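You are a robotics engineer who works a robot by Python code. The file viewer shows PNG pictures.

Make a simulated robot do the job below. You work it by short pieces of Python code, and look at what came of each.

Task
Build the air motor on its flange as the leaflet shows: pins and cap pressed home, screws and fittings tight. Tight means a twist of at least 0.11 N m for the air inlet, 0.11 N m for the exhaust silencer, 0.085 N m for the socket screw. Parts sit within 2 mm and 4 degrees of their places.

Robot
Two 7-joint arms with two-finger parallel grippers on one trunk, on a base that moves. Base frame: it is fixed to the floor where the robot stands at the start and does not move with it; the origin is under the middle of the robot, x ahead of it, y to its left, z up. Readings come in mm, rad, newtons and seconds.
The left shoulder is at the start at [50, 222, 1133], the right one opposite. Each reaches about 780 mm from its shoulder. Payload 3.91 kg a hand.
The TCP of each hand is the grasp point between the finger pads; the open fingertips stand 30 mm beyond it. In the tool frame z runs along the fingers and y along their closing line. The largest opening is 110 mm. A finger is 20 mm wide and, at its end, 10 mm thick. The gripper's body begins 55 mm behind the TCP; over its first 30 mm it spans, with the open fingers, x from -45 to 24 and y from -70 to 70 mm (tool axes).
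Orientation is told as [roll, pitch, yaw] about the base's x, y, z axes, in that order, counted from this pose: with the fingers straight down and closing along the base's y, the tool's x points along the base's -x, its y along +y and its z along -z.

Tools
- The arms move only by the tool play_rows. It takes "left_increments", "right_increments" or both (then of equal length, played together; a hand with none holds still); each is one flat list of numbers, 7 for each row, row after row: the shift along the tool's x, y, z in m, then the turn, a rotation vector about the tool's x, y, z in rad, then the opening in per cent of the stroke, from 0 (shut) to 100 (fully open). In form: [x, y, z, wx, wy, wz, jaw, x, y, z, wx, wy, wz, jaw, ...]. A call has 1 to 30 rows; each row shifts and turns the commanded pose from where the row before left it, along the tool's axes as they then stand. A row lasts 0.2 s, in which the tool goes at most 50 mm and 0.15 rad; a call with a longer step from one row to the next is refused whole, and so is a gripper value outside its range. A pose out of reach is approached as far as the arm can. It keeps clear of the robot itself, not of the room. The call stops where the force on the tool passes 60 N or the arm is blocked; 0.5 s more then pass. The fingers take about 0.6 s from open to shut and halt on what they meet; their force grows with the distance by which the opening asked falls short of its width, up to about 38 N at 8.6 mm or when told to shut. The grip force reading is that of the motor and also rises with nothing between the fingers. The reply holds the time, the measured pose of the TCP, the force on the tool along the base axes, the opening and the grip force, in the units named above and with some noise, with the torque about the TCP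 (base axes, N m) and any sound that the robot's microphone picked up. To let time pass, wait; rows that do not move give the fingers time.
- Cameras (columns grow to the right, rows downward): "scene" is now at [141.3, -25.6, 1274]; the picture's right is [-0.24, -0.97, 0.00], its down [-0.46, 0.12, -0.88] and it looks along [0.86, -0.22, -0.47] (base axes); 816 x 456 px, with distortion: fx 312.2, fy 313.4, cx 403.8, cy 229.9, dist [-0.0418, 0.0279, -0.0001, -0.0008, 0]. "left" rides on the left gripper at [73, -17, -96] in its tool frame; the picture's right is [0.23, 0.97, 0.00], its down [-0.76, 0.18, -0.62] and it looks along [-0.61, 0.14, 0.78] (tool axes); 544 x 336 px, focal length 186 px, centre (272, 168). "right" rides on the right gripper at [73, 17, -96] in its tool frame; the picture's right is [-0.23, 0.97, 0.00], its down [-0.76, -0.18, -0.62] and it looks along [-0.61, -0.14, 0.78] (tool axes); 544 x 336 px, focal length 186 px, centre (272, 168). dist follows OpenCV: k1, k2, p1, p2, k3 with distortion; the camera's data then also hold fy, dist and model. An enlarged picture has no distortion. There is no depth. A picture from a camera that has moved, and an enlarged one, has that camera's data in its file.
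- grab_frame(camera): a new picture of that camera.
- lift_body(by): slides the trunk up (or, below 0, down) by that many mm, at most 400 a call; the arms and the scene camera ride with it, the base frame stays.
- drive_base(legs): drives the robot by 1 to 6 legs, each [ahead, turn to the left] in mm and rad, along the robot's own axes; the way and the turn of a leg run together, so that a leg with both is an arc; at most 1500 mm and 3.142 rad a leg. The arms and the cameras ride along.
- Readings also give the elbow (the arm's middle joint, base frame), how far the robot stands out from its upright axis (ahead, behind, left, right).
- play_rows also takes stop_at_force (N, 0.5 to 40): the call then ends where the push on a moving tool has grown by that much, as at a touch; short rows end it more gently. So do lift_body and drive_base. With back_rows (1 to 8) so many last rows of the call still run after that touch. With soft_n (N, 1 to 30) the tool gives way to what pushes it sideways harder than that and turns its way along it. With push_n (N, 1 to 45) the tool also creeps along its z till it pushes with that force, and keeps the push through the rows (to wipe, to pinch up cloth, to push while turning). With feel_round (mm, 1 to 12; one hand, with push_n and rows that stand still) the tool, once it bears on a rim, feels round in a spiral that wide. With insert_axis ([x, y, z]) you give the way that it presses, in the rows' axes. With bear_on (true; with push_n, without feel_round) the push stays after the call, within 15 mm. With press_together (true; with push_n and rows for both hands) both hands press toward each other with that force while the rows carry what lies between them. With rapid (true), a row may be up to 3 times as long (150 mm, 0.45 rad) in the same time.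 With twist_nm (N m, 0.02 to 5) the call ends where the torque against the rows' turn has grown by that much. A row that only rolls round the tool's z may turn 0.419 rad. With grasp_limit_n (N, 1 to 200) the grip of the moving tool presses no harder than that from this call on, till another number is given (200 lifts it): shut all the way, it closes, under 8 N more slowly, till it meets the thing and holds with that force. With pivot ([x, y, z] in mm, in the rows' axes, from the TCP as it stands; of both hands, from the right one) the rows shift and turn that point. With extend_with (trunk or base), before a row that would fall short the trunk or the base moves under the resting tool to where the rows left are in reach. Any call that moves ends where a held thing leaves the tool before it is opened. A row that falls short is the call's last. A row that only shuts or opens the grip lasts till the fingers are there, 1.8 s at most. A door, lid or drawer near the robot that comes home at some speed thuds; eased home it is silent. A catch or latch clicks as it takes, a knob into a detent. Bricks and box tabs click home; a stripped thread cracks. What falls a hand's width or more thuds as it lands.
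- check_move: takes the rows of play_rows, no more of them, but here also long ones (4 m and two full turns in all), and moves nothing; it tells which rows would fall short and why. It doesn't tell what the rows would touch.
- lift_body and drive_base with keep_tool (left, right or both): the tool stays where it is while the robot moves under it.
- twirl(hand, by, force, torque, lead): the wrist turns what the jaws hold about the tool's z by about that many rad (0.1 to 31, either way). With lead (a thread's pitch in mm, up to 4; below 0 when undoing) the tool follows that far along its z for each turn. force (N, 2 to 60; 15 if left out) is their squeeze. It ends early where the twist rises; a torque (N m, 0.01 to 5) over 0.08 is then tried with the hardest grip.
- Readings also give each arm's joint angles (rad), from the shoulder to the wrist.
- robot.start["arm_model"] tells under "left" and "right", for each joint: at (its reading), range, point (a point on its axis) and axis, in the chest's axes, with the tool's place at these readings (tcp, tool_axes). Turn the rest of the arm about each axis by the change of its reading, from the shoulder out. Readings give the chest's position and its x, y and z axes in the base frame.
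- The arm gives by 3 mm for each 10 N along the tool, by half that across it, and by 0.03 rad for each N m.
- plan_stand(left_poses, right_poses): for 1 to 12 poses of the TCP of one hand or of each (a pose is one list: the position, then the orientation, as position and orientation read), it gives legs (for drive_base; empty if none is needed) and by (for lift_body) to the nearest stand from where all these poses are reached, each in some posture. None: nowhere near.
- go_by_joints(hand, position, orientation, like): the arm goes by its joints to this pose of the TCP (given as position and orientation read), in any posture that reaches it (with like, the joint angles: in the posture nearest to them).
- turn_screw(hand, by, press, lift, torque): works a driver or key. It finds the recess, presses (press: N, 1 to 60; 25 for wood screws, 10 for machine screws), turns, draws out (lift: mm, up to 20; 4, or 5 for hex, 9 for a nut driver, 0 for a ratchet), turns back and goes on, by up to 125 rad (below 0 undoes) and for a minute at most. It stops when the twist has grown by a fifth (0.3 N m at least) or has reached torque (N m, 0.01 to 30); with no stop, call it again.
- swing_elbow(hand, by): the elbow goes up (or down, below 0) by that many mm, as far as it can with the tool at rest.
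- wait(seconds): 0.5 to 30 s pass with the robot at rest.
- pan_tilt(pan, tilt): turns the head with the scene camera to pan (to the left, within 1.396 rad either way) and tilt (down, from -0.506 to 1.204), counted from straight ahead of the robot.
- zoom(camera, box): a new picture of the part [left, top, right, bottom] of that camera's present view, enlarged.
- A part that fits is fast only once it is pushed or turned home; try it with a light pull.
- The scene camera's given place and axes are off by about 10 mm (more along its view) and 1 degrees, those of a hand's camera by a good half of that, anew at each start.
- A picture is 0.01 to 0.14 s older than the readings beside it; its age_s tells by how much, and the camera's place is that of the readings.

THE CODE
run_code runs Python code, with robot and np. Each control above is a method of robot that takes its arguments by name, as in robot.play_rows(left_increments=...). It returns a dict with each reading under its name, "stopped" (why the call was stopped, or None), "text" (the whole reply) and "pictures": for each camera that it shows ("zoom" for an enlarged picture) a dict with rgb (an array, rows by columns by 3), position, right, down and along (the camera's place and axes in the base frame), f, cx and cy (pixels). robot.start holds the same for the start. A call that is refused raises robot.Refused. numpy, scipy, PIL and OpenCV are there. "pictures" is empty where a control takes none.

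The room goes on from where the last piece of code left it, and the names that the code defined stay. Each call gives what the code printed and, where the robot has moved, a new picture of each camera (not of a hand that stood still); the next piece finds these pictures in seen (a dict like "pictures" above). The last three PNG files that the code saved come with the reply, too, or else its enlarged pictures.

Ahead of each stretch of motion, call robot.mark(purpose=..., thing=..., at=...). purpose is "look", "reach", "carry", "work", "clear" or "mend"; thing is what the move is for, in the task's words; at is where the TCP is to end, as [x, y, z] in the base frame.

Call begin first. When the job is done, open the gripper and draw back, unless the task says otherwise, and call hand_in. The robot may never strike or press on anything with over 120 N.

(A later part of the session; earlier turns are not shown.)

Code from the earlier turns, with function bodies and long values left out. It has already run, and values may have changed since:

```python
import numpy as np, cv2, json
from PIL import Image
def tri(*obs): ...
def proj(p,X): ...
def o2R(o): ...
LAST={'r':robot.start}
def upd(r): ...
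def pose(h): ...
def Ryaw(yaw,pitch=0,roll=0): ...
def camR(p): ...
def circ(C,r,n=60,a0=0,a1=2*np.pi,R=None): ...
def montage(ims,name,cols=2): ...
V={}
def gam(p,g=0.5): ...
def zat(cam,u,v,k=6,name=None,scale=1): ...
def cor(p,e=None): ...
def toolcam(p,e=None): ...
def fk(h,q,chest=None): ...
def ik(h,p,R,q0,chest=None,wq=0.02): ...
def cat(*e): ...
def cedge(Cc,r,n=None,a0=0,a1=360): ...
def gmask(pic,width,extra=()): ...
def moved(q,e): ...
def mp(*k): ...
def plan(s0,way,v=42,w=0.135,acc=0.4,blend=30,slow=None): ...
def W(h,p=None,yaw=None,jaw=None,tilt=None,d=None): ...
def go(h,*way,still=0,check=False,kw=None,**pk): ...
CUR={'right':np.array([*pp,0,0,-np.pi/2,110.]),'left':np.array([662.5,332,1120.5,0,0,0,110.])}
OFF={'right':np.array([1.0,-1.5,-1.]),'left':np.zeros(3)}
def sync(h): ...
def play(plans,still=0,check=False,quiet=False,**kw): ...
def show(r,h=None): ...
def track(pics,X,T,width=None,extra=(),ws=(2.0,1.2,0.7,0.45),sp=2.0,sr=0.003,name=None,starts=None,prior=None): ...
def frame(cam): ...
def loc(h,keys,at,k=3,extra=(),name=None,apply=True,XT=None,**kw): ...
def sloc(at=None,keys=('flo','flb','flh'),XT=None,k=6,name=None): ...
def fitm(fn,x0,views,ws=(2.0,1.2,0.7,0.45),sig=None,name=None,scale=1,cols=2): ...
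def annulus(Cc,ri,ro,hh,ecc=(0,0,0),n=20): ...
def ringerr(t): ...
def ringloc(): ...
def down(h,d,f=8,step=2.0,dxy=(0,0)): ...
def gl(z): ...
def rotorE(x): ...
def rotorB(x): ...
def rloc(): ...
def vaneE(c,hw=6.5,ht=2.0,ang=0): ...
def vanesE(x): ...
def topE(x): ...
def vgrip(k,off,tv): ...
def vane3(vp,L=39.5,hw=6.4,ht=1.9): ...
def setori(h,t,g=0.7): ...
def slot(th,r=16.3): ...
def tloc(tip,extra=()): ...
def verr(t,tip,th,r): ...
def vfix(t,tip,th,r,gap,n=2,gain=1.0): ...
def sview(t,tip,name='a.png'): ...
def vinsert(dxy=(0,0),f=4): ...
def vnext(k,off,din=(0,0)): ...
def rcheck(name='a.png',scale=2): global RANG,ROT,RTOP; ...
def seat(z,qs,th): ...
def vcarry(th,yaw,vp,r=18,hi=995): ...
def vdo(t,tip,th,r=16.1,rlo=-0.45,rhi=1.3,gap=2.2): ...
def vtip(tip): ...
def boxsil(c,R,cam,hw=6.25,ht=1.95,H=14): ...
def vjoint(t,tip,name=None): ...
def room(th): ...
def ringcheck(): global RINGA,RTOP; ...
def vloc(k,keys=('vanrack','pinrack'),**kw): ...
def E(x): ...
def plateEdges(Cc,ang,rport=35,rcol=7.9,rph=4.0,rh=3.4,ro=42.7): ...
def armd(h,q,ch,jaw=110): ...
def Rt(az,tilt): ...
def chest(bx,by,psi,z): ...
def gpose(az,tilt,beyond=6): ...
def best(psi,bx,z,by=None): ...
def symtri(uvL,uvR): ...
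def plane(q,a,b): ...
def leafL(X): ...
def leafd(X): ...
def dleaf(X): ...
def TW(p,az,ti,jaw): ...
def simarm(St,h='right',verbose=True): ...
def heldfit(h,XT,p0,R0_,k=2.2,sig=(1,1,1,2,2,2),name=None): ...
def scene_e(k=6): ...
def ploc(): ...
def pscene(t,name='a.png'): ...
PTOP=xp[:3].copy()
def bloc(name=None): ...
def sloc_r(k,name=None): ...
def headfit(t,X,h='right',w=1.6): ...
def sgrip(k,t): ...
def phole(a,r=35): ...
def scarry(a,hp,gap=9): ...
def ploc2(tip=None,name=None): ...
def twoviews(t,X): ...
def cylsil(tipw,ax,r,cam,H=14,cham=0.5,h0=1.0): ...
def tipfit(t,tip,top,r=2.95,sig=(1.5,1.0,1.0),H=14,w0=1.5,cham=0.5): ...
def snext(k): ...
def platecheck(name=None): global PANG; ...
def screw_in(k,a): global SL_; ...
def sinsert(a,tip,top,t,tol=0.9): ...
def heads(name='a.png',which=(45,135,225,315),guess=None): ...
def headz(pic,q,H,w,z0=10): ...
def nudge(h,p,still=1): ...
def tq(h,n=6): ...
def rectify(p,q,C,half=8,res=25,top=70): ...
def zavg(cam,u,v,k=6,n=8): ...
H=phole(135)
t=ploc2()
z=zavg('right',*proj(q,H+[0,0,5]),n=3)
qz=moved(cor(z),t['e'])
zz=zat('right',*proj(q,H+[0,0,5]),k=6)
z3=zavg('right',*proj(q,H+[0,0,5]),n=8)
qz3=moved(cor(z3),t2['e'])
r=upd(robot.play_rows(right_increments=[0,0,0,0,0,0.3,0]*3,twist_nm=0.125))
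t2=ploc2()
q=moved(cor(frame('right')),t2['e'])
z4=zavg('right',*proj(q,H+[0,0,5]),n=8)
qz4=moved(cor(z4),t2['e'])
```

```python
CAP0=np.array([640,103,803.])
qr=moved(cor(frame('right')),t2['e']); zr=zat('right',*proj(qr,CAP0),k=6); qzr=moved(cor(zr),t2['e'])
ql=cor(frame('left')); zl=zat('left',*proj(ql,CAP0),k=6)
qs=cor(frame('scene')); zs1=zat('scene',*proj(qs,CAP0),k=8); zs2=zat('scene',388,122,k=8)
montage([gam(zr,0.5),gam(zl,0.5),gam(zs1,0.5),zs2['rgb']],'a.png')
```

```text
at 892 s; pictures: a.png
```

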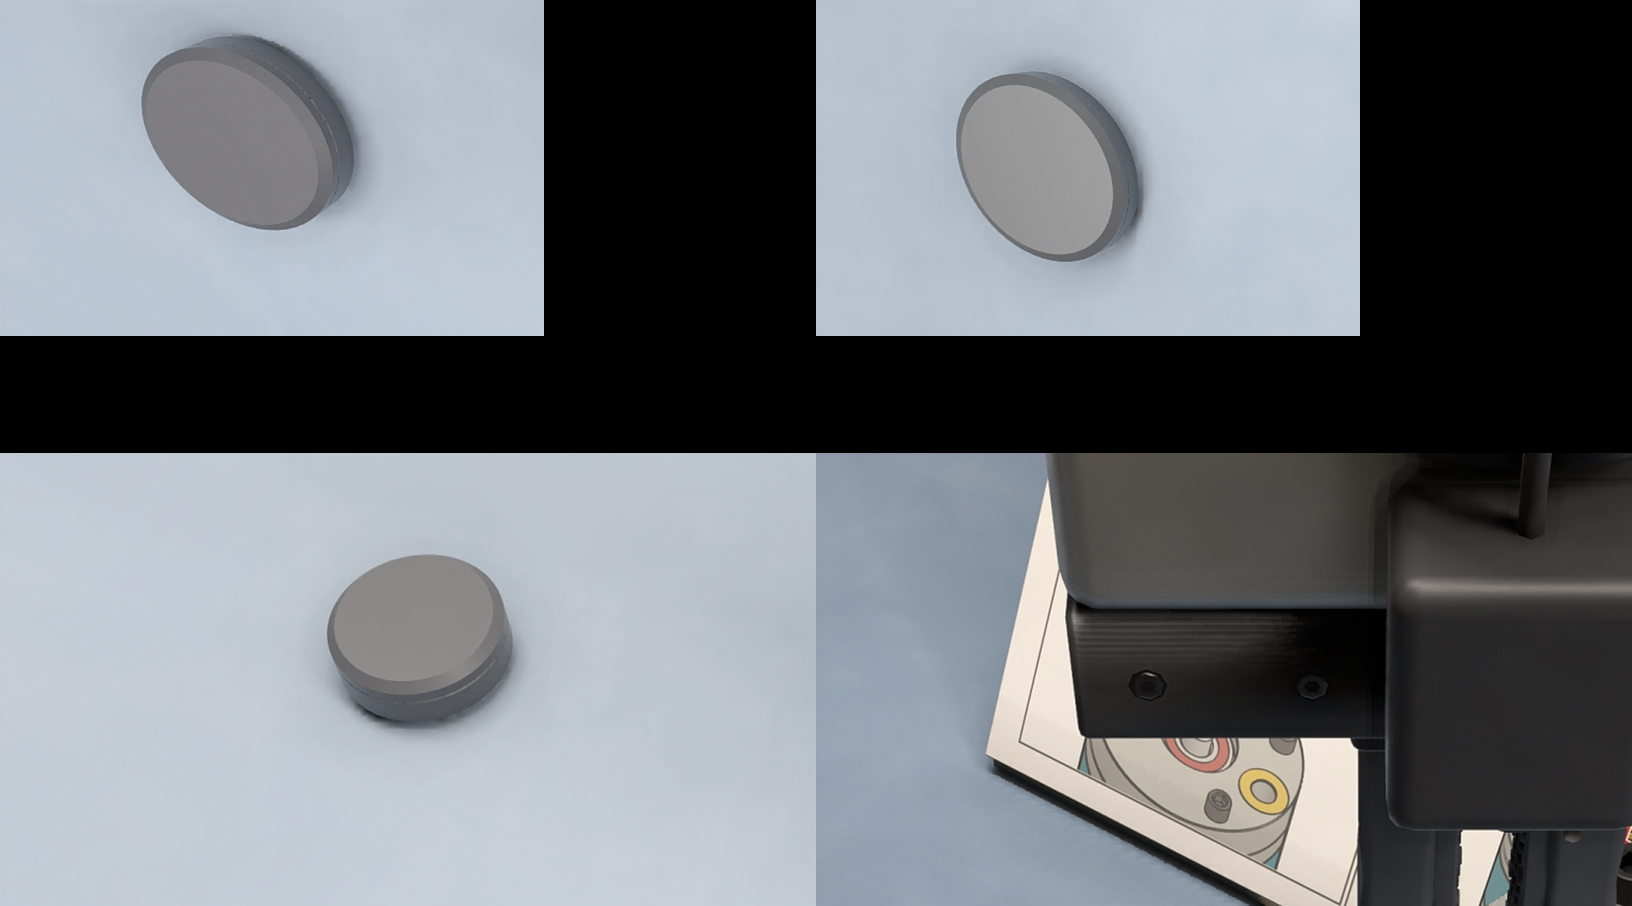

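```python
qsl=sloc(at=PTOP-[0,0,30],keys=('plate','riv'),k=4)
zs0=zat('scene',*proj(qs,PTOP-[0,0,30]),k=4); ts=track([zs0],*mp('plate','riv'),sr=0.002,sp=3); print(ts['e'],ts['inl'])
qzs=moved(cor(zs1),ts['e'])
X,e=tri((qzr,242,141),(qzs,413,167)); print(X,e)
X2,e=tri((qzr,242,141),(cor(zl),221,169)); print(X2,e)
def capE(q):
    def E(x):
        Cc=np.array([x[0],x[1],x[2]]); d=q['position']-CAP0; a=np.degrees(np.arctan2(d[1],d[0]))
        return cat(cedge(Cc,x[3],50,a-110,a+110),cedge(Cc-[0,0,x[5]],x[4],40,a-80,a+80),cedge(Cc-[0,0,x[6]],x[4],40,a-70,a+70),cedge(Cc-[0,0,x[5]],x[4],8,a+80,a+115),cedge(Cc-[0,0,x[5]],x[4],8,a-115,a-80))
    return E
xr=fitm(capE(qzr),[X[0],X[1],X[2],16,18,2,10],[(zr,qzr,None)],sig=[2,2,.05,2,2,2,4],ws=(1.5,1,.6,.4),name='b.png',scale=1.5)
xs=fitm(capE(qzs),[X[0],X[1],X[2],16,18,2,10],[(zs1,qzs,None)],sig=[2,2,.05,2,2,2,4],ws=(1.5,1,.6,.4),name='c.png')
```

```text
scene [-1.25 -0.95 -1.19] n 266 inl 0.45
[-1.737 -1.136 -1.372  0.001 -0.001  0.   ] 0.46153846153846156
[647.156 105.908 810.176] [0.57, 0.57]
[647.633 105.958 810.53 ] [0.8, 0.8]
fit [645.64 107.04 810.18  16.71  18.7    2.1   14.52] n 141 inl 0.94
fit [647.81 107.09 810.18  16.6   18.59   2.05  11.8 ] n 140 inl 0.92
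at 892 s; pictures: b.png, c.png
```

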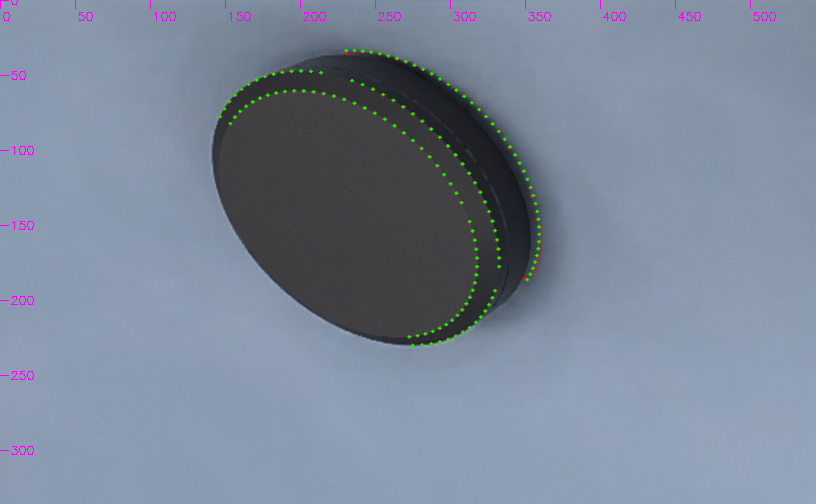

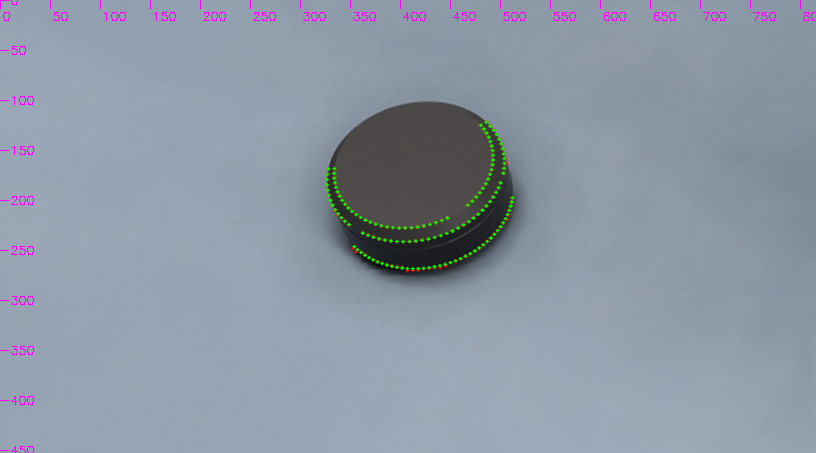

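```python
CAPT=np.array([646.8,106.0,812.3])
FI=np.array([703.1,-349.5,830]); FS=np.array([704.9,-386.2,830])
zf1=zat('scene',*proj(qs,(FI+FS)/2),k=6); zf2=zat('right',*proj(qr,(FI+FS)/2),k=6)
zf3=zat('scene',472,150,k=6); zf4=zat('right',490,22,k=4)
montage([zf1['rgb'],zf3['rgb'],zf2['rgb'],zf4['rgb']],'a.png')
montage([V['r2_pin']['rgb'],V['s2_pin']['rgb'],V['r3_p']['rgb']],'b.png')
```

```text
at 892 s; pictures: a.png, b.png
```

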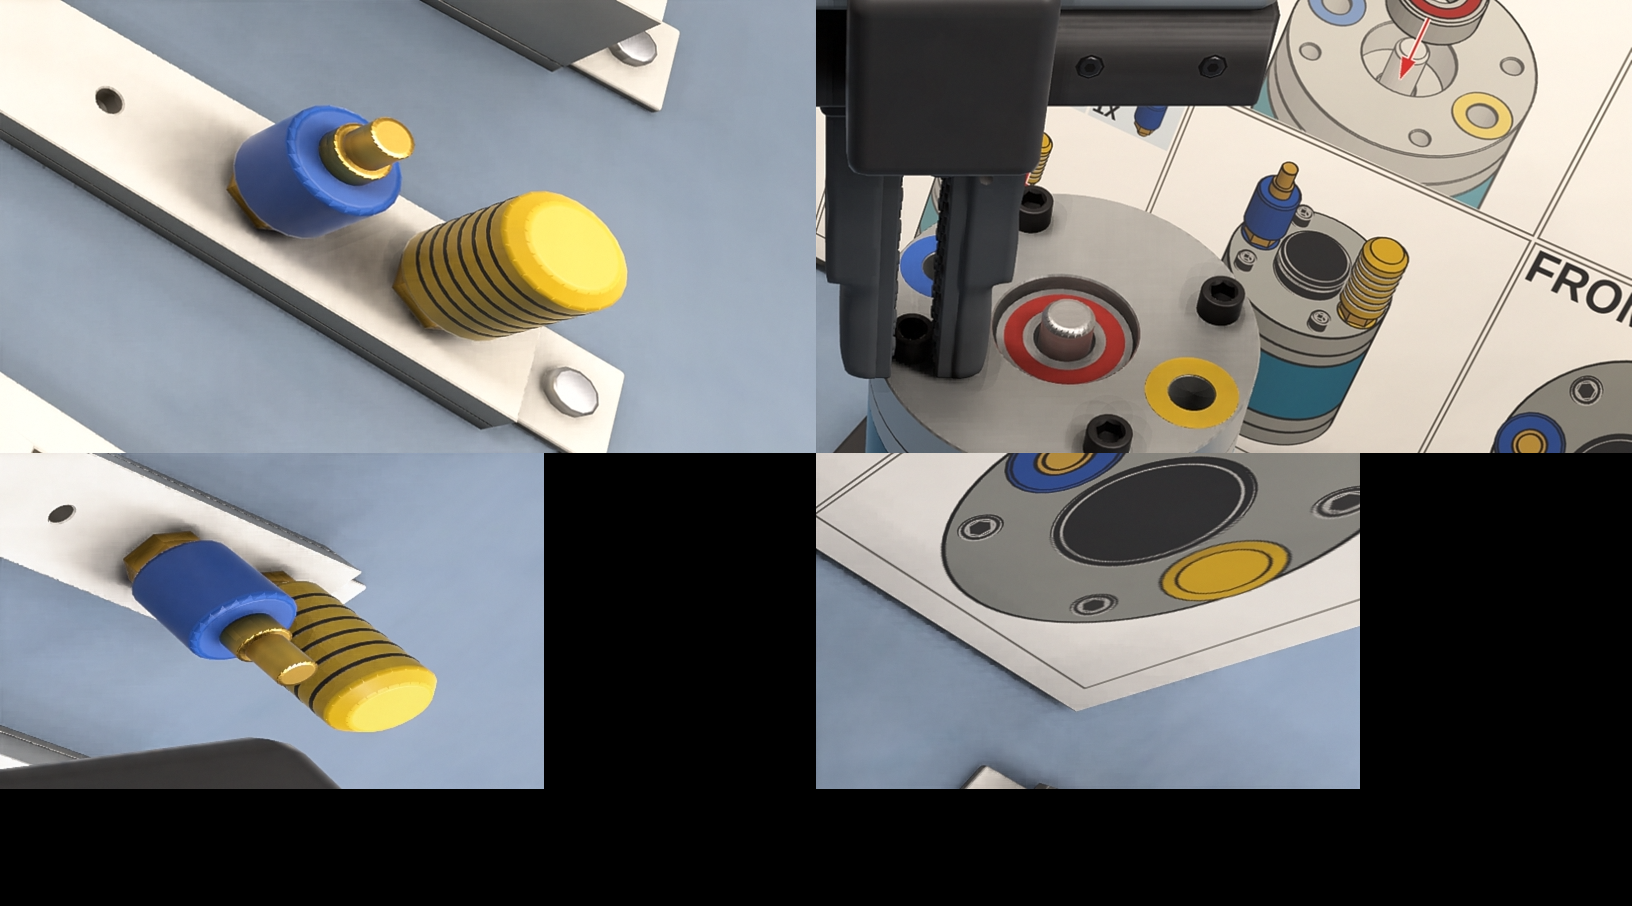

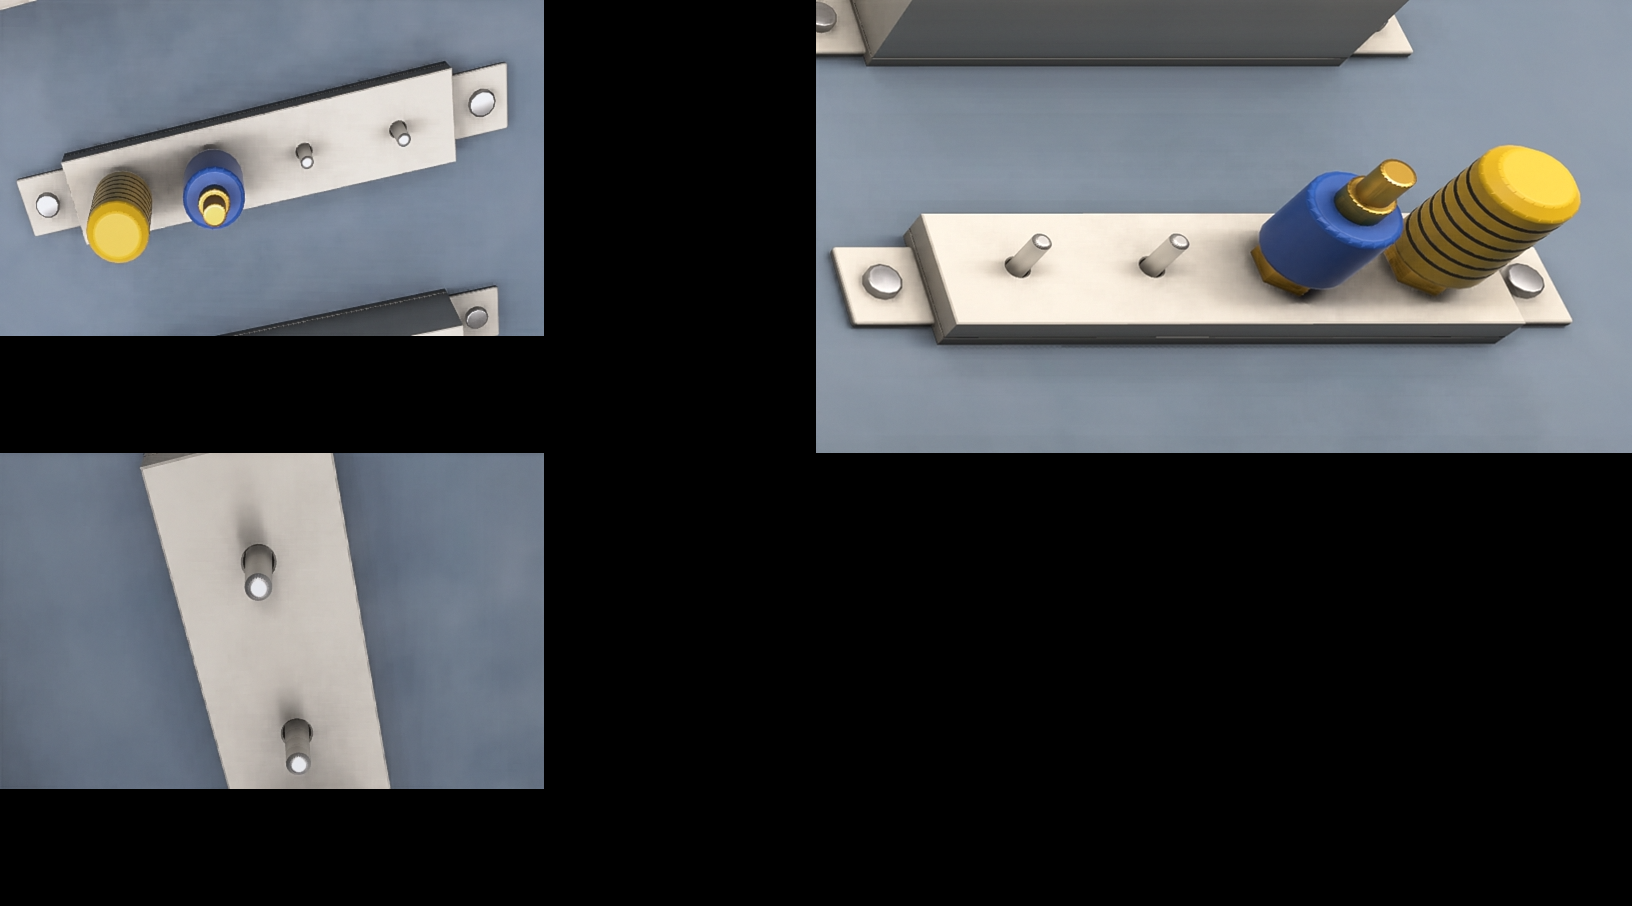

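```python
r0=LAST['r']; hd=r0['robot x, y, heading'][2]; u=np.array([np.cos(hd),np.sin(hd),0])
for back in (0,60,90,120):
    ch={'chest position':np.array(r0['chest position'])-back*u,'chest axes':r0['chest axes']}
    print('back',back)
    q=np.array(r0['right_joint angles']); q[6]=0.3
    for nm,p,yw in [('portB',phole(90,32)+[0,0,48],-85),('portY',phole(270,32)+[0,0,48],-85),('mid',[700,-250,1000],-88),('inH',[703,-349.5,900],-90),('in',[703,-349.5,853],-90),('sil',[704,-386,857],-90),('silH',[704,-386,920],-90),('silHH',[704,-340,1000],-90)]:
        q,e=ik('right',np.array(p)-OFF['right'],Ryaw(np.radians(yw)),q,chest=ch,wq=0.05); P,R,pts=fk('right',q,ch)
        print('  ',nm,round(e,2),q.round(2),'elbow',pts[3].round())
    q=np.array(r0['left_joint angles'])
    for nm,p,yw in [('capH',CAPT+[0,0,60],92),('cap',CAPT+[0,0,21],92),('motor',PTOP+[0,0,40],92)]:
        q,e=ik('left',np.array(p)-OFF['left'],Ryaw(np.radians(yw)),q,chest=ch,wq=0.05); P,R,pts=fk('left',q,ch)
        print('  ',nm,round(e,2),q.round(2),'elbow',pts[3].round())
```

```text
back 0
   portB 0.0 [ 1.49  0.34 -1.36  1.68 -1.63  1.76  0.29] elbow [ 817. -307. 1114.]
   portY 0.0 [ 1.46  0.54 -1.33  1.93 -1.59  1.78  0.35] elbow [ 831. -365. 1109.]
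   mid 0.0 [ 1.49  0.99 -1.21  2.45 -1.37  1.79  0.49] elbow [ 821. -500. 1125.]
   inH 2.88 [ 2.29  1.39 -2.57  2.51 -1.63  1.33  0.11] elbow [ 755. -611. 1164.]
   in 1.75 [ 2.05  1.35 -2.57  2.51 -1.89  1.2   0.21] elbow [ 766. -601. 1153.]
   sil 2.45 [ 2.12  1.69 -2.57  2.51 -1.89  1.38 -0.07] elbow [ 700. -658. 1106.]
   silH 3.73 [ 2.51  1.78 -2.57  2.51 -1.6   1.7  -0.12] elbow [ 695. -658. 1082.]
   silHH 2.27 [ 2.8   1.3  -2.57  2.51 -1.17  1.52  0.1 ] elbow [ 740. -614. 1212.]
   capH 0.0 [ 1.55  0.63 -1.77  1.75 -1.63  1.36 -1.02] elbow [ 390.  228. 1124.]
   cap 0.0 [ 1.48  0.61 -1.81  1.71 -1.69  1.29 -1.03] elbow [ 395.  225. 1106.]
   motor 0.0 [ 1.69  0.07 -1.63  1.5  -1.45  1.53 -0.73] elbow [ 519.  124. 1168.]
back 60
   portB 0.0 [ 1.51  0.26 -1.37  1.39 -1.66  1.74  0.08] elbow [ 760. -320. 1120.]
   portY 0.0 [ 1.49  0.47 -1.35  1.67 -1.63  1.76  0.16] elbow [ 779. -381. 1114.]
   mid 0.0 [ 1.49  0.93 -1.25  2.23 -1.45  1.8   0.33] elbow [ 778. -517. 1124.]
   inH 0.0 [ 1.26  1.37 -1.43  2.45 -1.74  1.51  0.13] elbow [ 718. -635. 1112.]
   in 0.0 [ 1.15  1.34 -1.52  2.4  -1.9   1.4   0.13] elbow [ 720. -630. 1099.]
   sil 0.0 [ 1.14  1.51 -1.53  2.45 -1.89  1.35  0.03] elbow [ 691. -664. 1117.]
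   silH 0.0 [ 1.28  1.55 -1.39  2.5  -1.66  1.51  0.  ] elbow [ 683. -671. 1129.]
   silHH 0.0 [ 1.51  1.31 -1.25  2.42 -1.38  1.76  0.17] elbow [ 731. -619. 1134.]
   capH 0.0 [ 1.54  0.52 -1.76  1.46 -1.57  1.37 -1.21] elbow [ 372.  178. 1122.]
   cap 0.0 [ 1.47  0.5  -1.79  1.42 -1.62  1.3  -1.22] elbow [ 376.  174. 1103.]
   motor 0.0 [ 1.68  0.   -1.64  1.22 -1.44  1.54 -0.95] elbow [ 481.   73. 1165.]
back 90
   portB 0.0 [ 1.53  0.2  -1.38  1.22 -1.67  1.73 -0.03] elbow [ 728. -323. 1125.]
   portY 0.0 [ 1.5   0.42 -1.36  1.53 -1.64  1.75  0.06] elbow [ 752. -385. 1118.]
   mid 0.0 [ 1.5   0.89 -1.28  2.12 -1.48  1.8   0.25] elbow [ 757. -523. 1124.]
   inH 0.0 [ 1.28  1.3  -1.42  2.34 -1.72  1.53  0.09] elbow [ 706. -636. 1107.]
   in 0.0 [ 1.18  1.27 -1.5   2.29 -1.86  1.42  0.09] elbow [ 707. -632. 1094.]
   sil 0.0 [ 1.17  1.43 -1.51  2.35 -1.85  1.38 -0.  ] elbow [ 682. -665. 1110.]
   silH 0.0 [ 1.3   1.46 -1.39  2.4  -1.65  1.54 -0.02] elbow [ 677. -671. 1123.]
   silHH 0.0 [ 1.51  1.24 -1.27  2.31 -1.42  1.77  0.13] elbow [ 718. -620. 1132.]
   capH 0.0 [ 1.53  0.45 -1.75  1.29 -1.55  1.38 -1.31] elbow [ 366.  150. 1119.]
   cap 0.0 [ 1.47  0.42 -1.77  1.24 -1.58  1.31 -1.33] elbow [ 370.  145. 1100.]
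   motor 0.0 [ 1.68 -0.05 -1.65  1.04 -1.44  1.55 -1.07] elbow [ 466.   41. 1162.]
back 120
   portB 0.0 [ 1.55  0.12 -1.39  1.01 -1.68  1.71 -0.15] elbow [ 692. -321. 1130.]
   portY 0.0 [ 1.52  0.37 -1.37  1.37 -1.66  1.74 -0.04] elbow [ 723. -386. 1122.]
   mid 0.0 [ 1.51  0.84 -1.29  1.99 -1.51  1.8   0.17] elbow [ 735. -527. 1126.]
   inH 0.0 [ 1.3   1.23 -1.42  2.22 -1.71  1.54  0.04] elbow [ 693. -636. 1104.]
   in 0.0 [ 1.2   1.21 -1.49  2.18 -1.83  1.43  0.04] elbow [ 693. -632. 1090.]
   sil 0.0 [ 1.19  1.35 -1.49  2.24 -1.82  1.4  -0.04] elbow [ 672. -666. 1103.]
   silH 0.0 [ 1.32  1.38 -1.39  2.29 -1.65  1.55 -0.04] elbow [ 669. -671. 1118.]
   silHH 0.0 [ 1.52  1.18 -1.29  2.19 -1.45  1.77  0.08] elbow [ 703. -620. 1131.]
   capH 0.0 [ 1.52  0.36 -1.74  1.09 -1.52  1.39 -1.43] elbow [ 362.  118. 1116.]
   cap 0.0 [ 1.45  0.34 -1.76  1.04 -1.55  1.32 -1.45] elbow [ 366.  112. 1096.]
   motor 0.0 [ 1.66 -0.13 -1.65  0.81 -1.44  1.57 -1.21] elbow [ 452.    2. 1159.]
at 892 s; pictures: none, as the robot has not moved
```

```python
setori('right',t2,1.0)
robot.mark(purpose='clear',thing='socket screw (front left)',at=[708.,-46.,995.])
r=upd(robot.play_rows(right_increments=[0,0,0,0,0,0,20])); CUR['right'][6]=22
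r=go('right',W('right',[708,-46.5,995],jaw=30),v=20)
robot.mark(purpose='reach',thing='cap and air inlet',at=[643.,-93.,995.])
r=upd(robot.drive_base(legs=[[-80,0]])); show(r); print(r['robot x, y, heading'],r['chest position'])
sync('right'); sync('left'); print(CUR)
qs=cor(frame('scene')); zs0=zat('scene',*proj(qs,PTOP-[0,0,30]),k=4); ts=track([zs0],*mp('plate','riv'),sr=0.002,sp=4,ws=(4,2,1.2,.7,.45),name='a.png'); print(ts['e'],ts['inl'])
```

```text
right p [707.2, -44.8, 998.1] o [-0.002, 0.002, -2.526] F [0.3, -0.2, 0.1] T [-0.03, -0.02, 0.02] w 30.6 g 0.1
  > right joints allow a turn about the tool's z of: [1.571, -4.363]
  > stops so far: 1
left p [440.2, 40.0, 1013.3] o [0.001, 0.001, 1.822] F [0.2, -1.7, -0.7] T [0.01, 0.02, 0.03] w 50.0 g 0.1
right p [641.7, -90.8, 997.5] o [0.0, 0.002, -2.526] F [-0.6, -0.7, 0.5] T [0.04, -0.02, 0.02] w 30.6 g 0.0
  > stops so far: 1
[306.4, -306.1, 0.622] [302.4, -305.3, 1133.8]
{'right': array([643.9  , -92.8  , 996.2  ,   0.   ,   0.002,  -2.526,  30.   ]), 'left': array([ 441.4  ,   38.8  , 1012.   ,    0.001,    0.001,    1.822,   50.   ])}
[-1.925 -1.519 -2.03   0.001 -0.002  0.   ] 0.573076923076923
at 895 s; pictures: scene, right, left, a.png
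```

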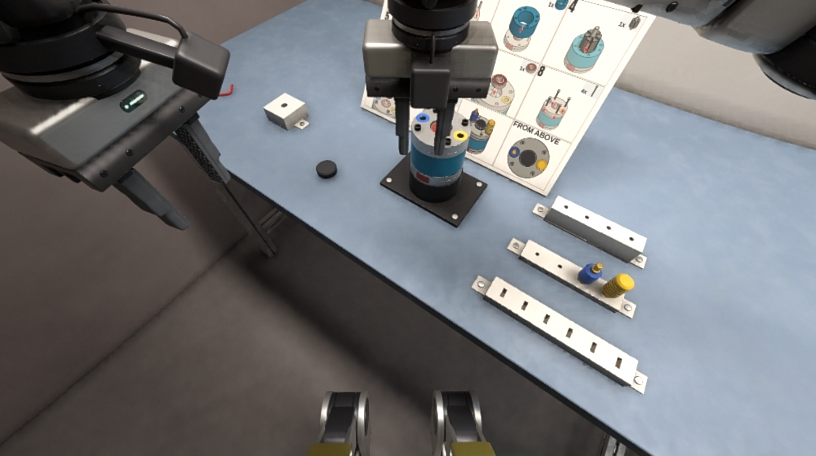

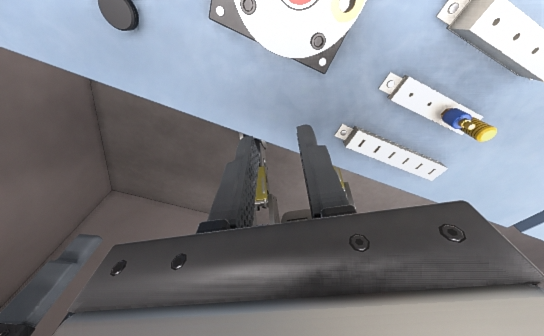

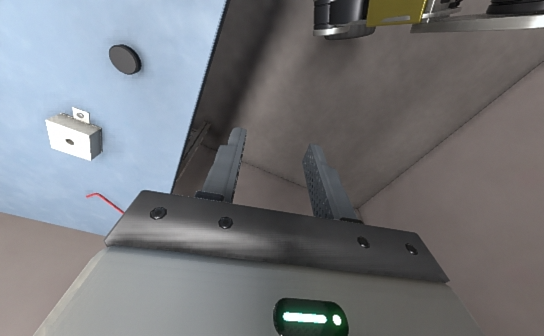

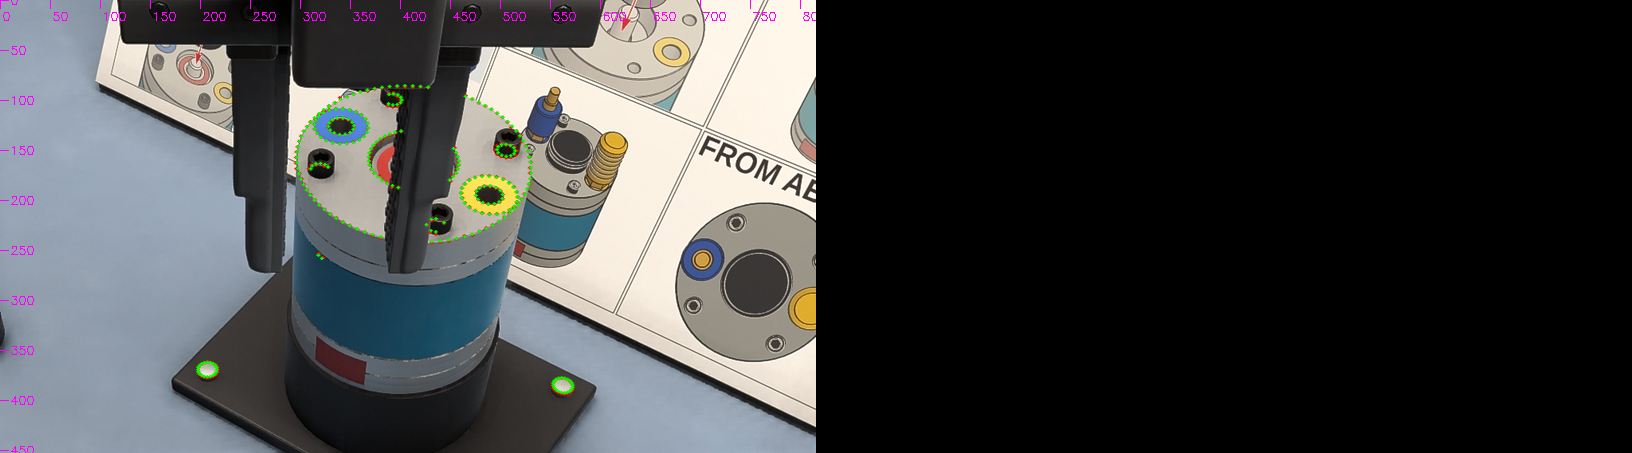

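```python
yl=np.radians(92); yr=np.radians(-90)
SL=plan(CUR['left'],[W('left',[CAPT[0]-10,CAPT[1]-3,890],yaw=yl,jaw=52),W('left',CAPT+[0,0,42],yaw=yl,jaw=52)],blend=[25,0])
SR=plan(CUR['right'],[W('right',[700,-335,935],yaw=yr-0.08,jaw=38),W('right',[703,-349.5,897],yaw=yr,jaw=38)],blend=[25,0])
print(len(SL),len(SR)); print(SR[:,[0,1,2,5]].round(2)); print(SL[:,[0,1,2,5]].round(2))
play({'left':SL,'right':SR},check=True)
robot.mark(purpose='reach',thing='cap (left hand) and air inlet (right hand)',at=[float(CAPT[0]),float(CAPT[1]),854.])
r=play({'left':SL,'right':SR},still=1)
l_=frame('left'); ql=cor(l_); zl=zat('left',*proj(ql,CAPT),k=4)
r_=frame('right'); qr=cor(r_); zr=zat('right',*proj(qr,FI),k=2.5)
montage([gam(zl,0.6),zr['rgb']],'a.png')
```

```text
9 10
[[ 645.58 -100.06  994.37   -2.5 ]
 [ 650.63 -121.84  988.86   -2.42]
 [ 658.67 -156.58  980.08   -2.3 ]
 [ 667.2  -193.4   970.78   -2.16]
 [ 675.73 -230.23  961.47   -2.03]
 [ 684.26 -267.05  952.17   -1.9 ]
 [ 692.79 -303.88  942.86   -1.76]
 [ 700.19 -336.19  926.51   -1.64]
 [ 702.4  -346.6   904.6    -1.59]
 [ 703.   -349.5   897.     -1.57]]
[[ 448.31   41.07 1007.68    1.81]
 [ 469.05   47.89  994.74    1.79]
 [ 501.83   58.65  974.27    1.76]
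 [ 536.27   69.97  952.77    1.72]
 [ 570.71   81.29  931.26    1.68]
 [ 605.15   92.6   909.76    1.64]
 [ 635.28  102.45  885.68    1.61]
 [ 644.53  105.32  862.42    1.61]
 [ 646.8   106.    854.3     1.61]]
10 rows: every row is in reach
left p [646.1, 106.0, 855.8] o [0.002, -0.001, 1.611] F [0.4, 1.0, 0.8] T [0.01, 0.01, -0.01] w 52.2 g 0.0
  > left joints allow a turn about the tool's z of: [1.571, -4.189]
  > right joints allow a turn about the tool's z of: [2.793, -2.967]
  > stops so far: 1
right p [703.3, -348.9, 900.1] o [0.0, 0.002, -1.569] F [0.2, -0.1, 0.3] T [0.01, -0.05, 0.0] w 38.2 g 0.1
  > left joints allow a turn about the tool's z of: [1.571, -4.189]
  > right joints allow a turn about the tool's z of: [2.793, -2.967]
  > stops so far: 1
at 898 s; pictures: scene, right, left, a.png
```

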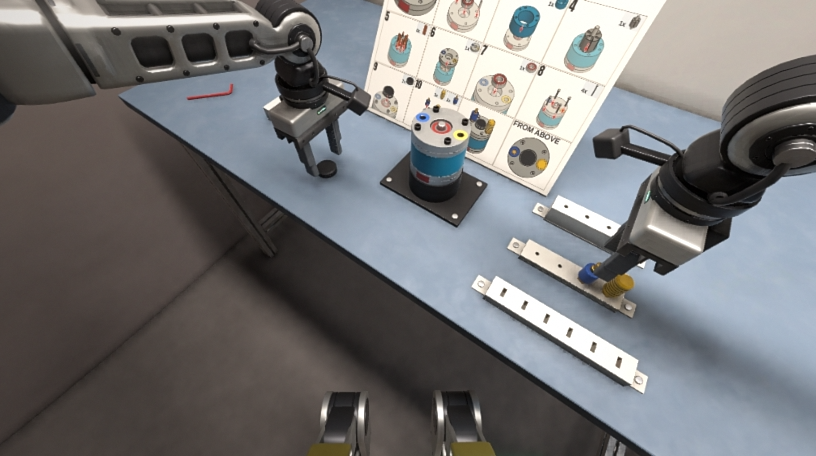

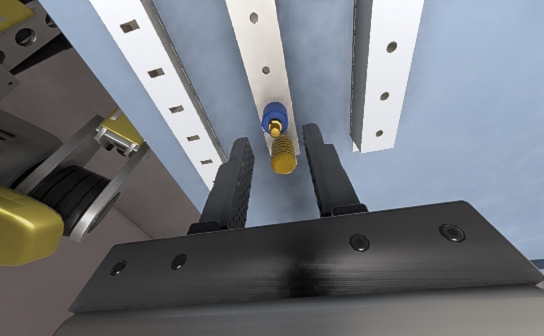

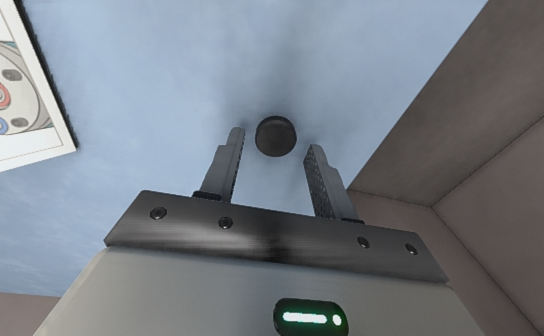

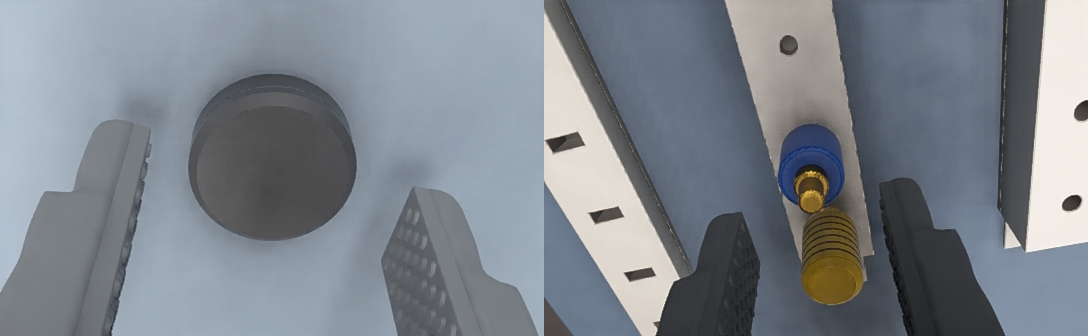

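```python
def camat(pic,p,R):
    """camera of pic for the tool pose p,R"""
    tc=toolcam(cor(pic)); q=dict(cor(pic)); q['position']=p+R@tc['position']; Rc=R@camR(tc); q['right'],q['down'],q['along']=Rc.T; return q
def capM(q,C0):
    d=q['position']-C0; a=np.degrees(np.arctan2(d[1],d[0]))
    def E(x):
        Cc=np.array(x[:3])
        return cat(cedge(Cc,x[3]-2,30,a-70,a+70),cedge(Cc-[0,0,2],x[3],70,a+75,a+285),cedge(Cc-[0,0,x[4]],x[3],40,a-65,a+65))
    return E
p,R=pose('left'); p=p+OFF['left']
zl=zat('left',*proj(ql,CAPT),k=5); q=camat(zl,p,R)
x=fitm(capM(q,CAPT),[*CAPT,18.5,12],[(zl,q,gmask(zl,52))],sig=[3,3,0.02,1,2],ws=(2,1.2,.7,.4),name='a.png',scale=1.5)
print(p,x[:3]-p)
```

```text
fit [646.74 106.56 812.3   18.61  11.83] n 128 inl 1.0
[647.3 104.8 854.5] [ -0.562   1.759 -42.2  ]
at 898 s; pictures: a.png
```

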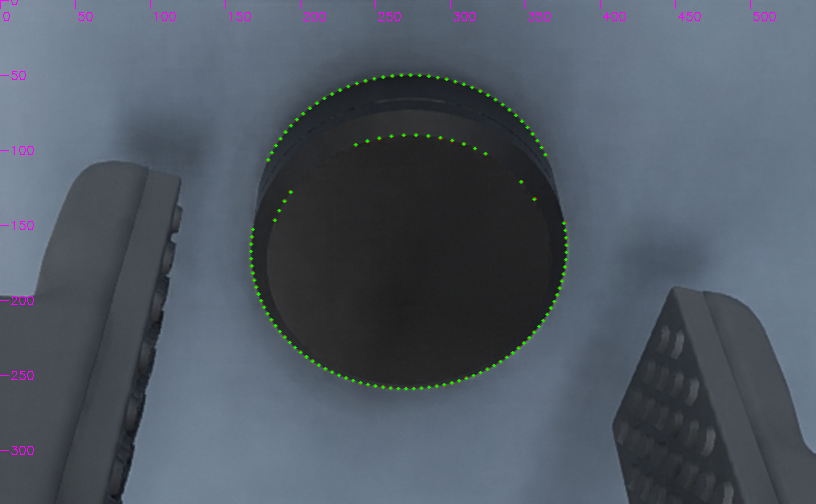

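```python
CUR['left'][:3]=p; CAPT=np.array([x[0],x[1]-0.2,812.5])
robot.mark(purpose='reach',thing='cap',at=[float(CAPT[0]),float(CAPT[1]),833.3])
r=go('left',W('left',[CAPT[0],CAPT[1],833.3],jaw=46),v=14,still=1)
p,R=pose('left'); p=p+OFF['left']
ql=cor(frame('left')); zl=zat('left',*proj(ql,CAPT),k=4.5); q=camat(zl,p,R)
x=fitm(capM(q,CAPT),[*CAPT,18.5,12],[(zl,q,gmask(zl,46))],sig=[3,3,0.02,1,2],ws=(2,1.2,.7,.4),name='a.png',scale=1.5)
print(p,x[:3]-p)
```

```text
left p [644.2, 109.8, 834.8] o [0.003, 0.001, 1.611] F [-0.1, 1.1, -0.8] T [-0.02, -0.01, -0.02] w 46.2 g 0.0
  > left joints allow a turn about the tool's z of: [1.571, -4.189]
  > stops so far: 1
fit [646.21 107.11 812.5   18.45  11.69] n 134 inl 0.91
[645.4 108.6 833.5] [  0.813  -1.492 -21.   ]
at 899 s; pictures: scene, left, a.png
```

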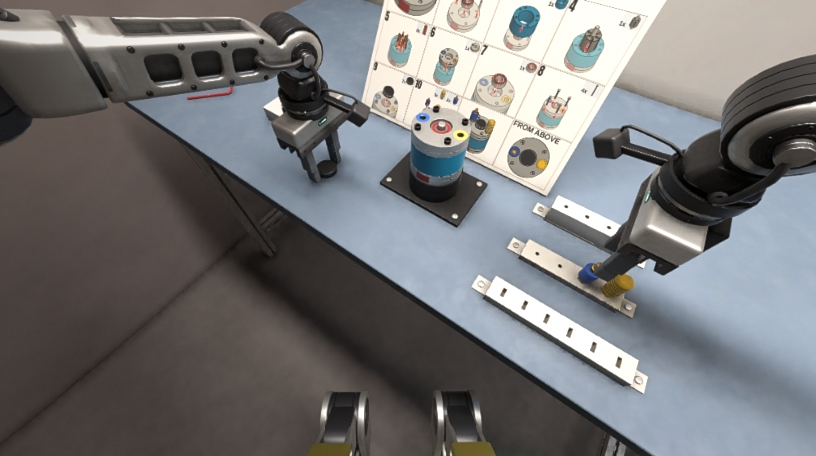

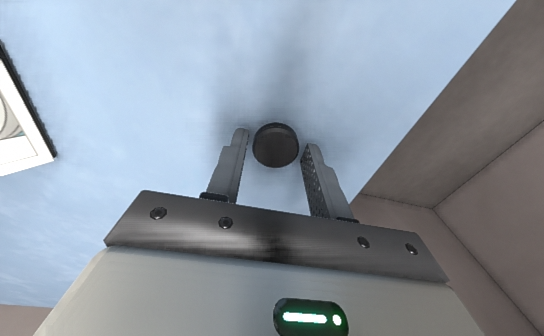

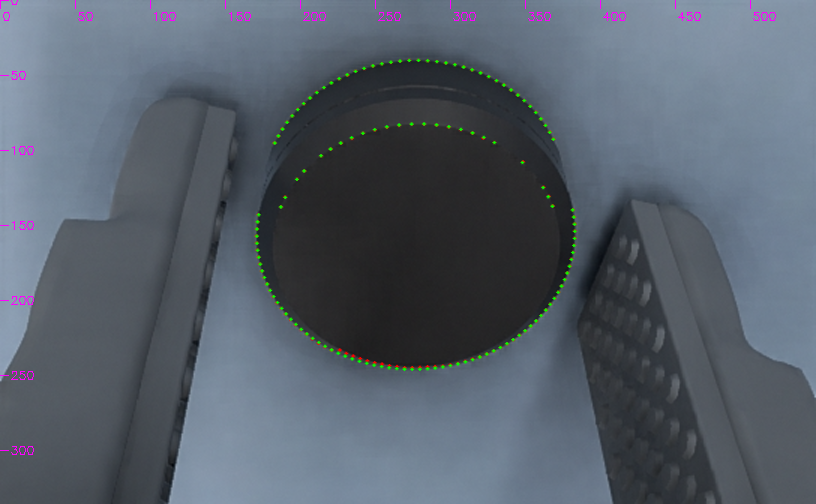

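```python
CUR['left'][:3]=p
r=upd(robot.play_rows(left_increments=[0,0,0,0,0,0,0],grasp_limit_n=200)); show(r,'left'); CUR['left'][6]=0
def capTool(name=None,x0=(1.5,0,21)):
    q0=toolcam(cor(frame('left'))); z=zat('left',*proj(q0,[x0[0],x0[1],x0[2]+4]),k=4.5); q=toolcam(cor(z))
    d=q['position']-np.array(x0); a=np.degrees(np.arctan2(d[1],d[0]))
    def E(x):
        Cc=np.array(x[:3])
        return cat(cedge(Cc,16.5,30,a-70,a+70),cedge(Cc+[0,0,2],18.5,70,a+75,a+285),cedge(Cc+[0,0,x[3]],18.5,40,a-65,a+65))
    return fitm(E,[*x0,11.8],[(z,q,gmask(z,LAST['r']['left_width']))],sig=[3,3,0.7,1],ws=(2,1.2,.7,.4),name=name,scale=1.5)
ct=capTool()
if 33<r['left_width']<38:
    tgt=PTOP+[0,0,12]; s=W('left',[0,0,0],yaw=yl); s[:3]=tgt-o2R(s[3:6])@np.array([ct[0],ct[1],36.])
    s0=CUR['left']
    way=[W('left',[s0[0],s0[1],880],yaw=yl),W('left',[680,40,1000],yaw=yl),W('left',[s[0],s[1],1000],yaw=yl),s]
    St=plan(s0,way,blend=[25,40,15,0],v=38); print(St[:,:3].round(1))
    robot.mark(purpose='carry',thing='cap',at=[float(v) for v in s[:3]-[0,0,15]])
    r=play({'left':St},still=1)
    ct=capTool('b.png',ct[:3])
    t=loc('left',('plate','riv'),[PTOP,PTOP],k=[2.0,3.0],extra=[np.concatenate([circ([ct[0],0,20],19.5,16),circ([ct[0],0,37],19.5,16)])],name='a.png')
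    print(t['p']+t['R']@np.array([ct[0],ct[1],ct[2]+15])-PTOP)
```

```text
left p [644.4, 110.0, 834.6] o [0.003, 0.001, 1.611] F [0.1, -0.2, 0.4] T [-0.03, 0.01, 0.02] w 35.4 g 38.0
  > left joints allow a turn about the tool's z of: [1.571, -4.189]
  > stops so far: 1
fit [ 1.28  0.11 21.13 11.82] n 94 inl 0.89
[[ 645.4  108.6  841.1]
 [ 645.5  108.3  863.7]
 [ 650.5   98.4  897.6]
 [ 659.7   80.3  929.6]
 [ 668.9   62.   961.5]
 [ 680.2   39.3  989.2]
 [ 695.9    7.1  999.9]
 [ 712.5  -27.  1000. ]
 [ 728.1  -59.3  999.8]
 [ 733.3  -69.9  984.1]
 [ 733.3  -69.9  976.5]]
left p [734.8, -72.6, 976.0] o [0.002, 0.001, 1.611] F [0.1, 0.8, -0.2] T [-0.02, 0.0, 0.0] w 35.4 g 38.5
  > left joints allow a turn about the tool's z of: [1.92, -4.014]
  > stops so far: 1
fit [ 1.38  0.09 20.88 11.76] n 96 inl 1.0
loc left [734.76 -74.46 975.39] [0.003 0.001 1.613] -cur [ 1.5 -4.6 -1.1] -read [-0.  -1.9 -0.6] n 291 inl 0.59
[ 1.411 -4.698 10.991]
at 902 s; pictures: scene, left, b.png, a.png
```

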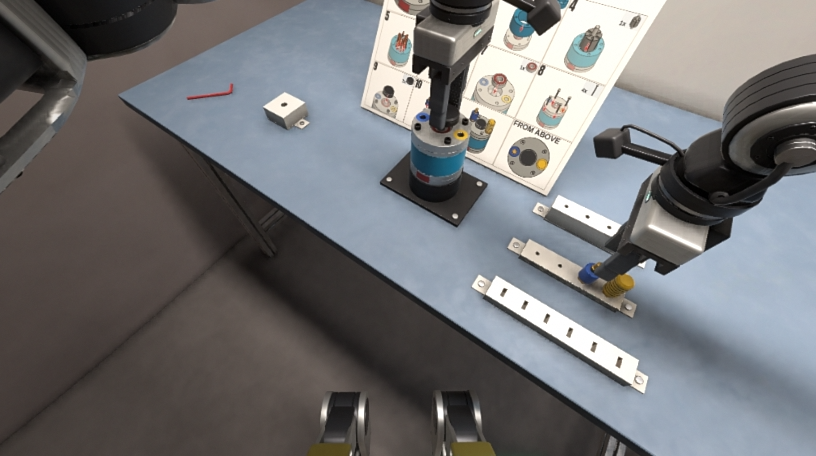

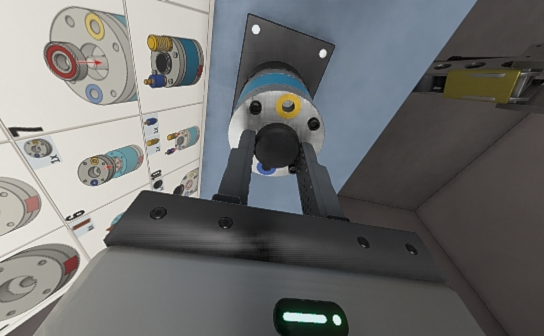

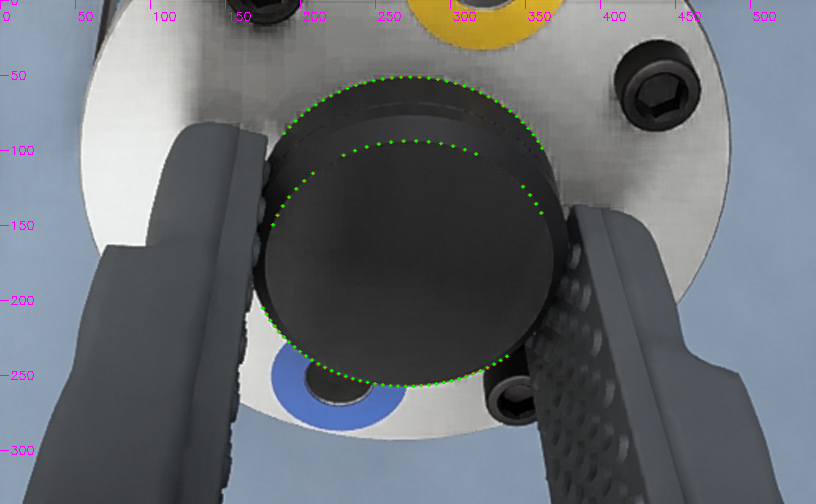

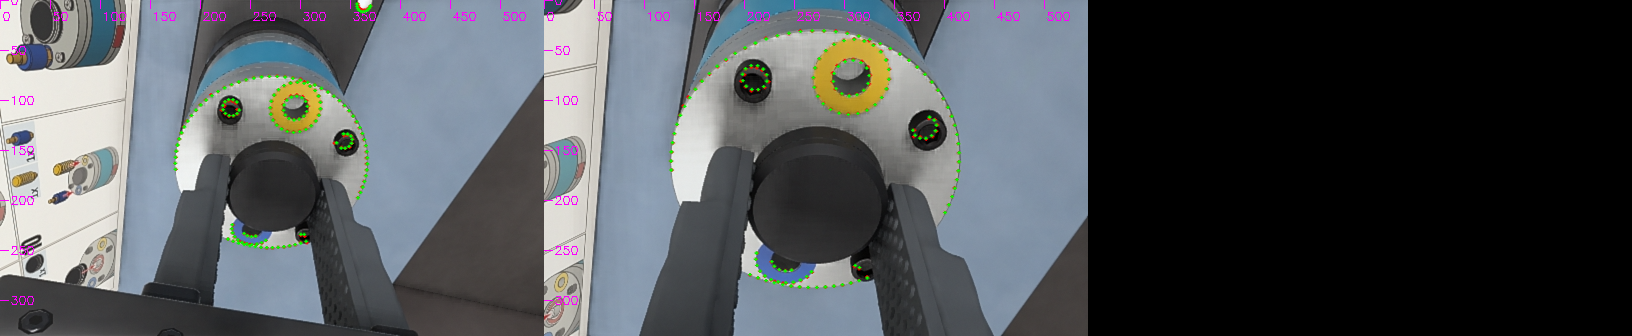

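```python
PL=np.array([ct[0],ct[1],ct[2]+15])
def lloc(name=None):
    t=loc('left',('plate','riv'),[PTOP,PTOP],k=[2.0,3.0],extra=[np.concatenate([circ([ct[0],0,20],19.5,16),circ([ct[0],0,37],19.5,16)])],name=name)
    e=t['p']+t['R']@PL-PTOP; print('plug - bore',e.round(2)); return t,e
e=t['p']+t['R']@PL-PTOP
s=CUR['left'].copy(); s[:3]+=[-0.75*e[0],-0.75*e[1],7-e[2]]
r=play({'left':np.linspace(CUR['left'],s,3)[1:]},still=1)
t,e=lloc()
qs=cor(frame('scene')); zs1=zat('scene',*proj(qs,PTOP),k=8)
Image.fromarray(gam(zs1,0.6)).save('a.png')
```

```text
left p [732.7, -66.3, 972.2] o [0.002, 0.001, 1.611] F [-0.5, 0.2, -0.4] T [-0.01, -0.02, -0.01] w 35.4 g 37.9
  > left joints allow a turn about the tool's z of: [1.92, -4.014]
  > stops so far: 1
loc left [732.77 -68.75 972.89] [0.004 0.002 1.612] -cur [-0.9  2.2  1.5] -read [ 0.1 -2.5  0.7] n 294 inl 0.66
plug - bore [-0.59  0.97  8.5 ]
at 903 s; pictures: scene, left, a.png
```

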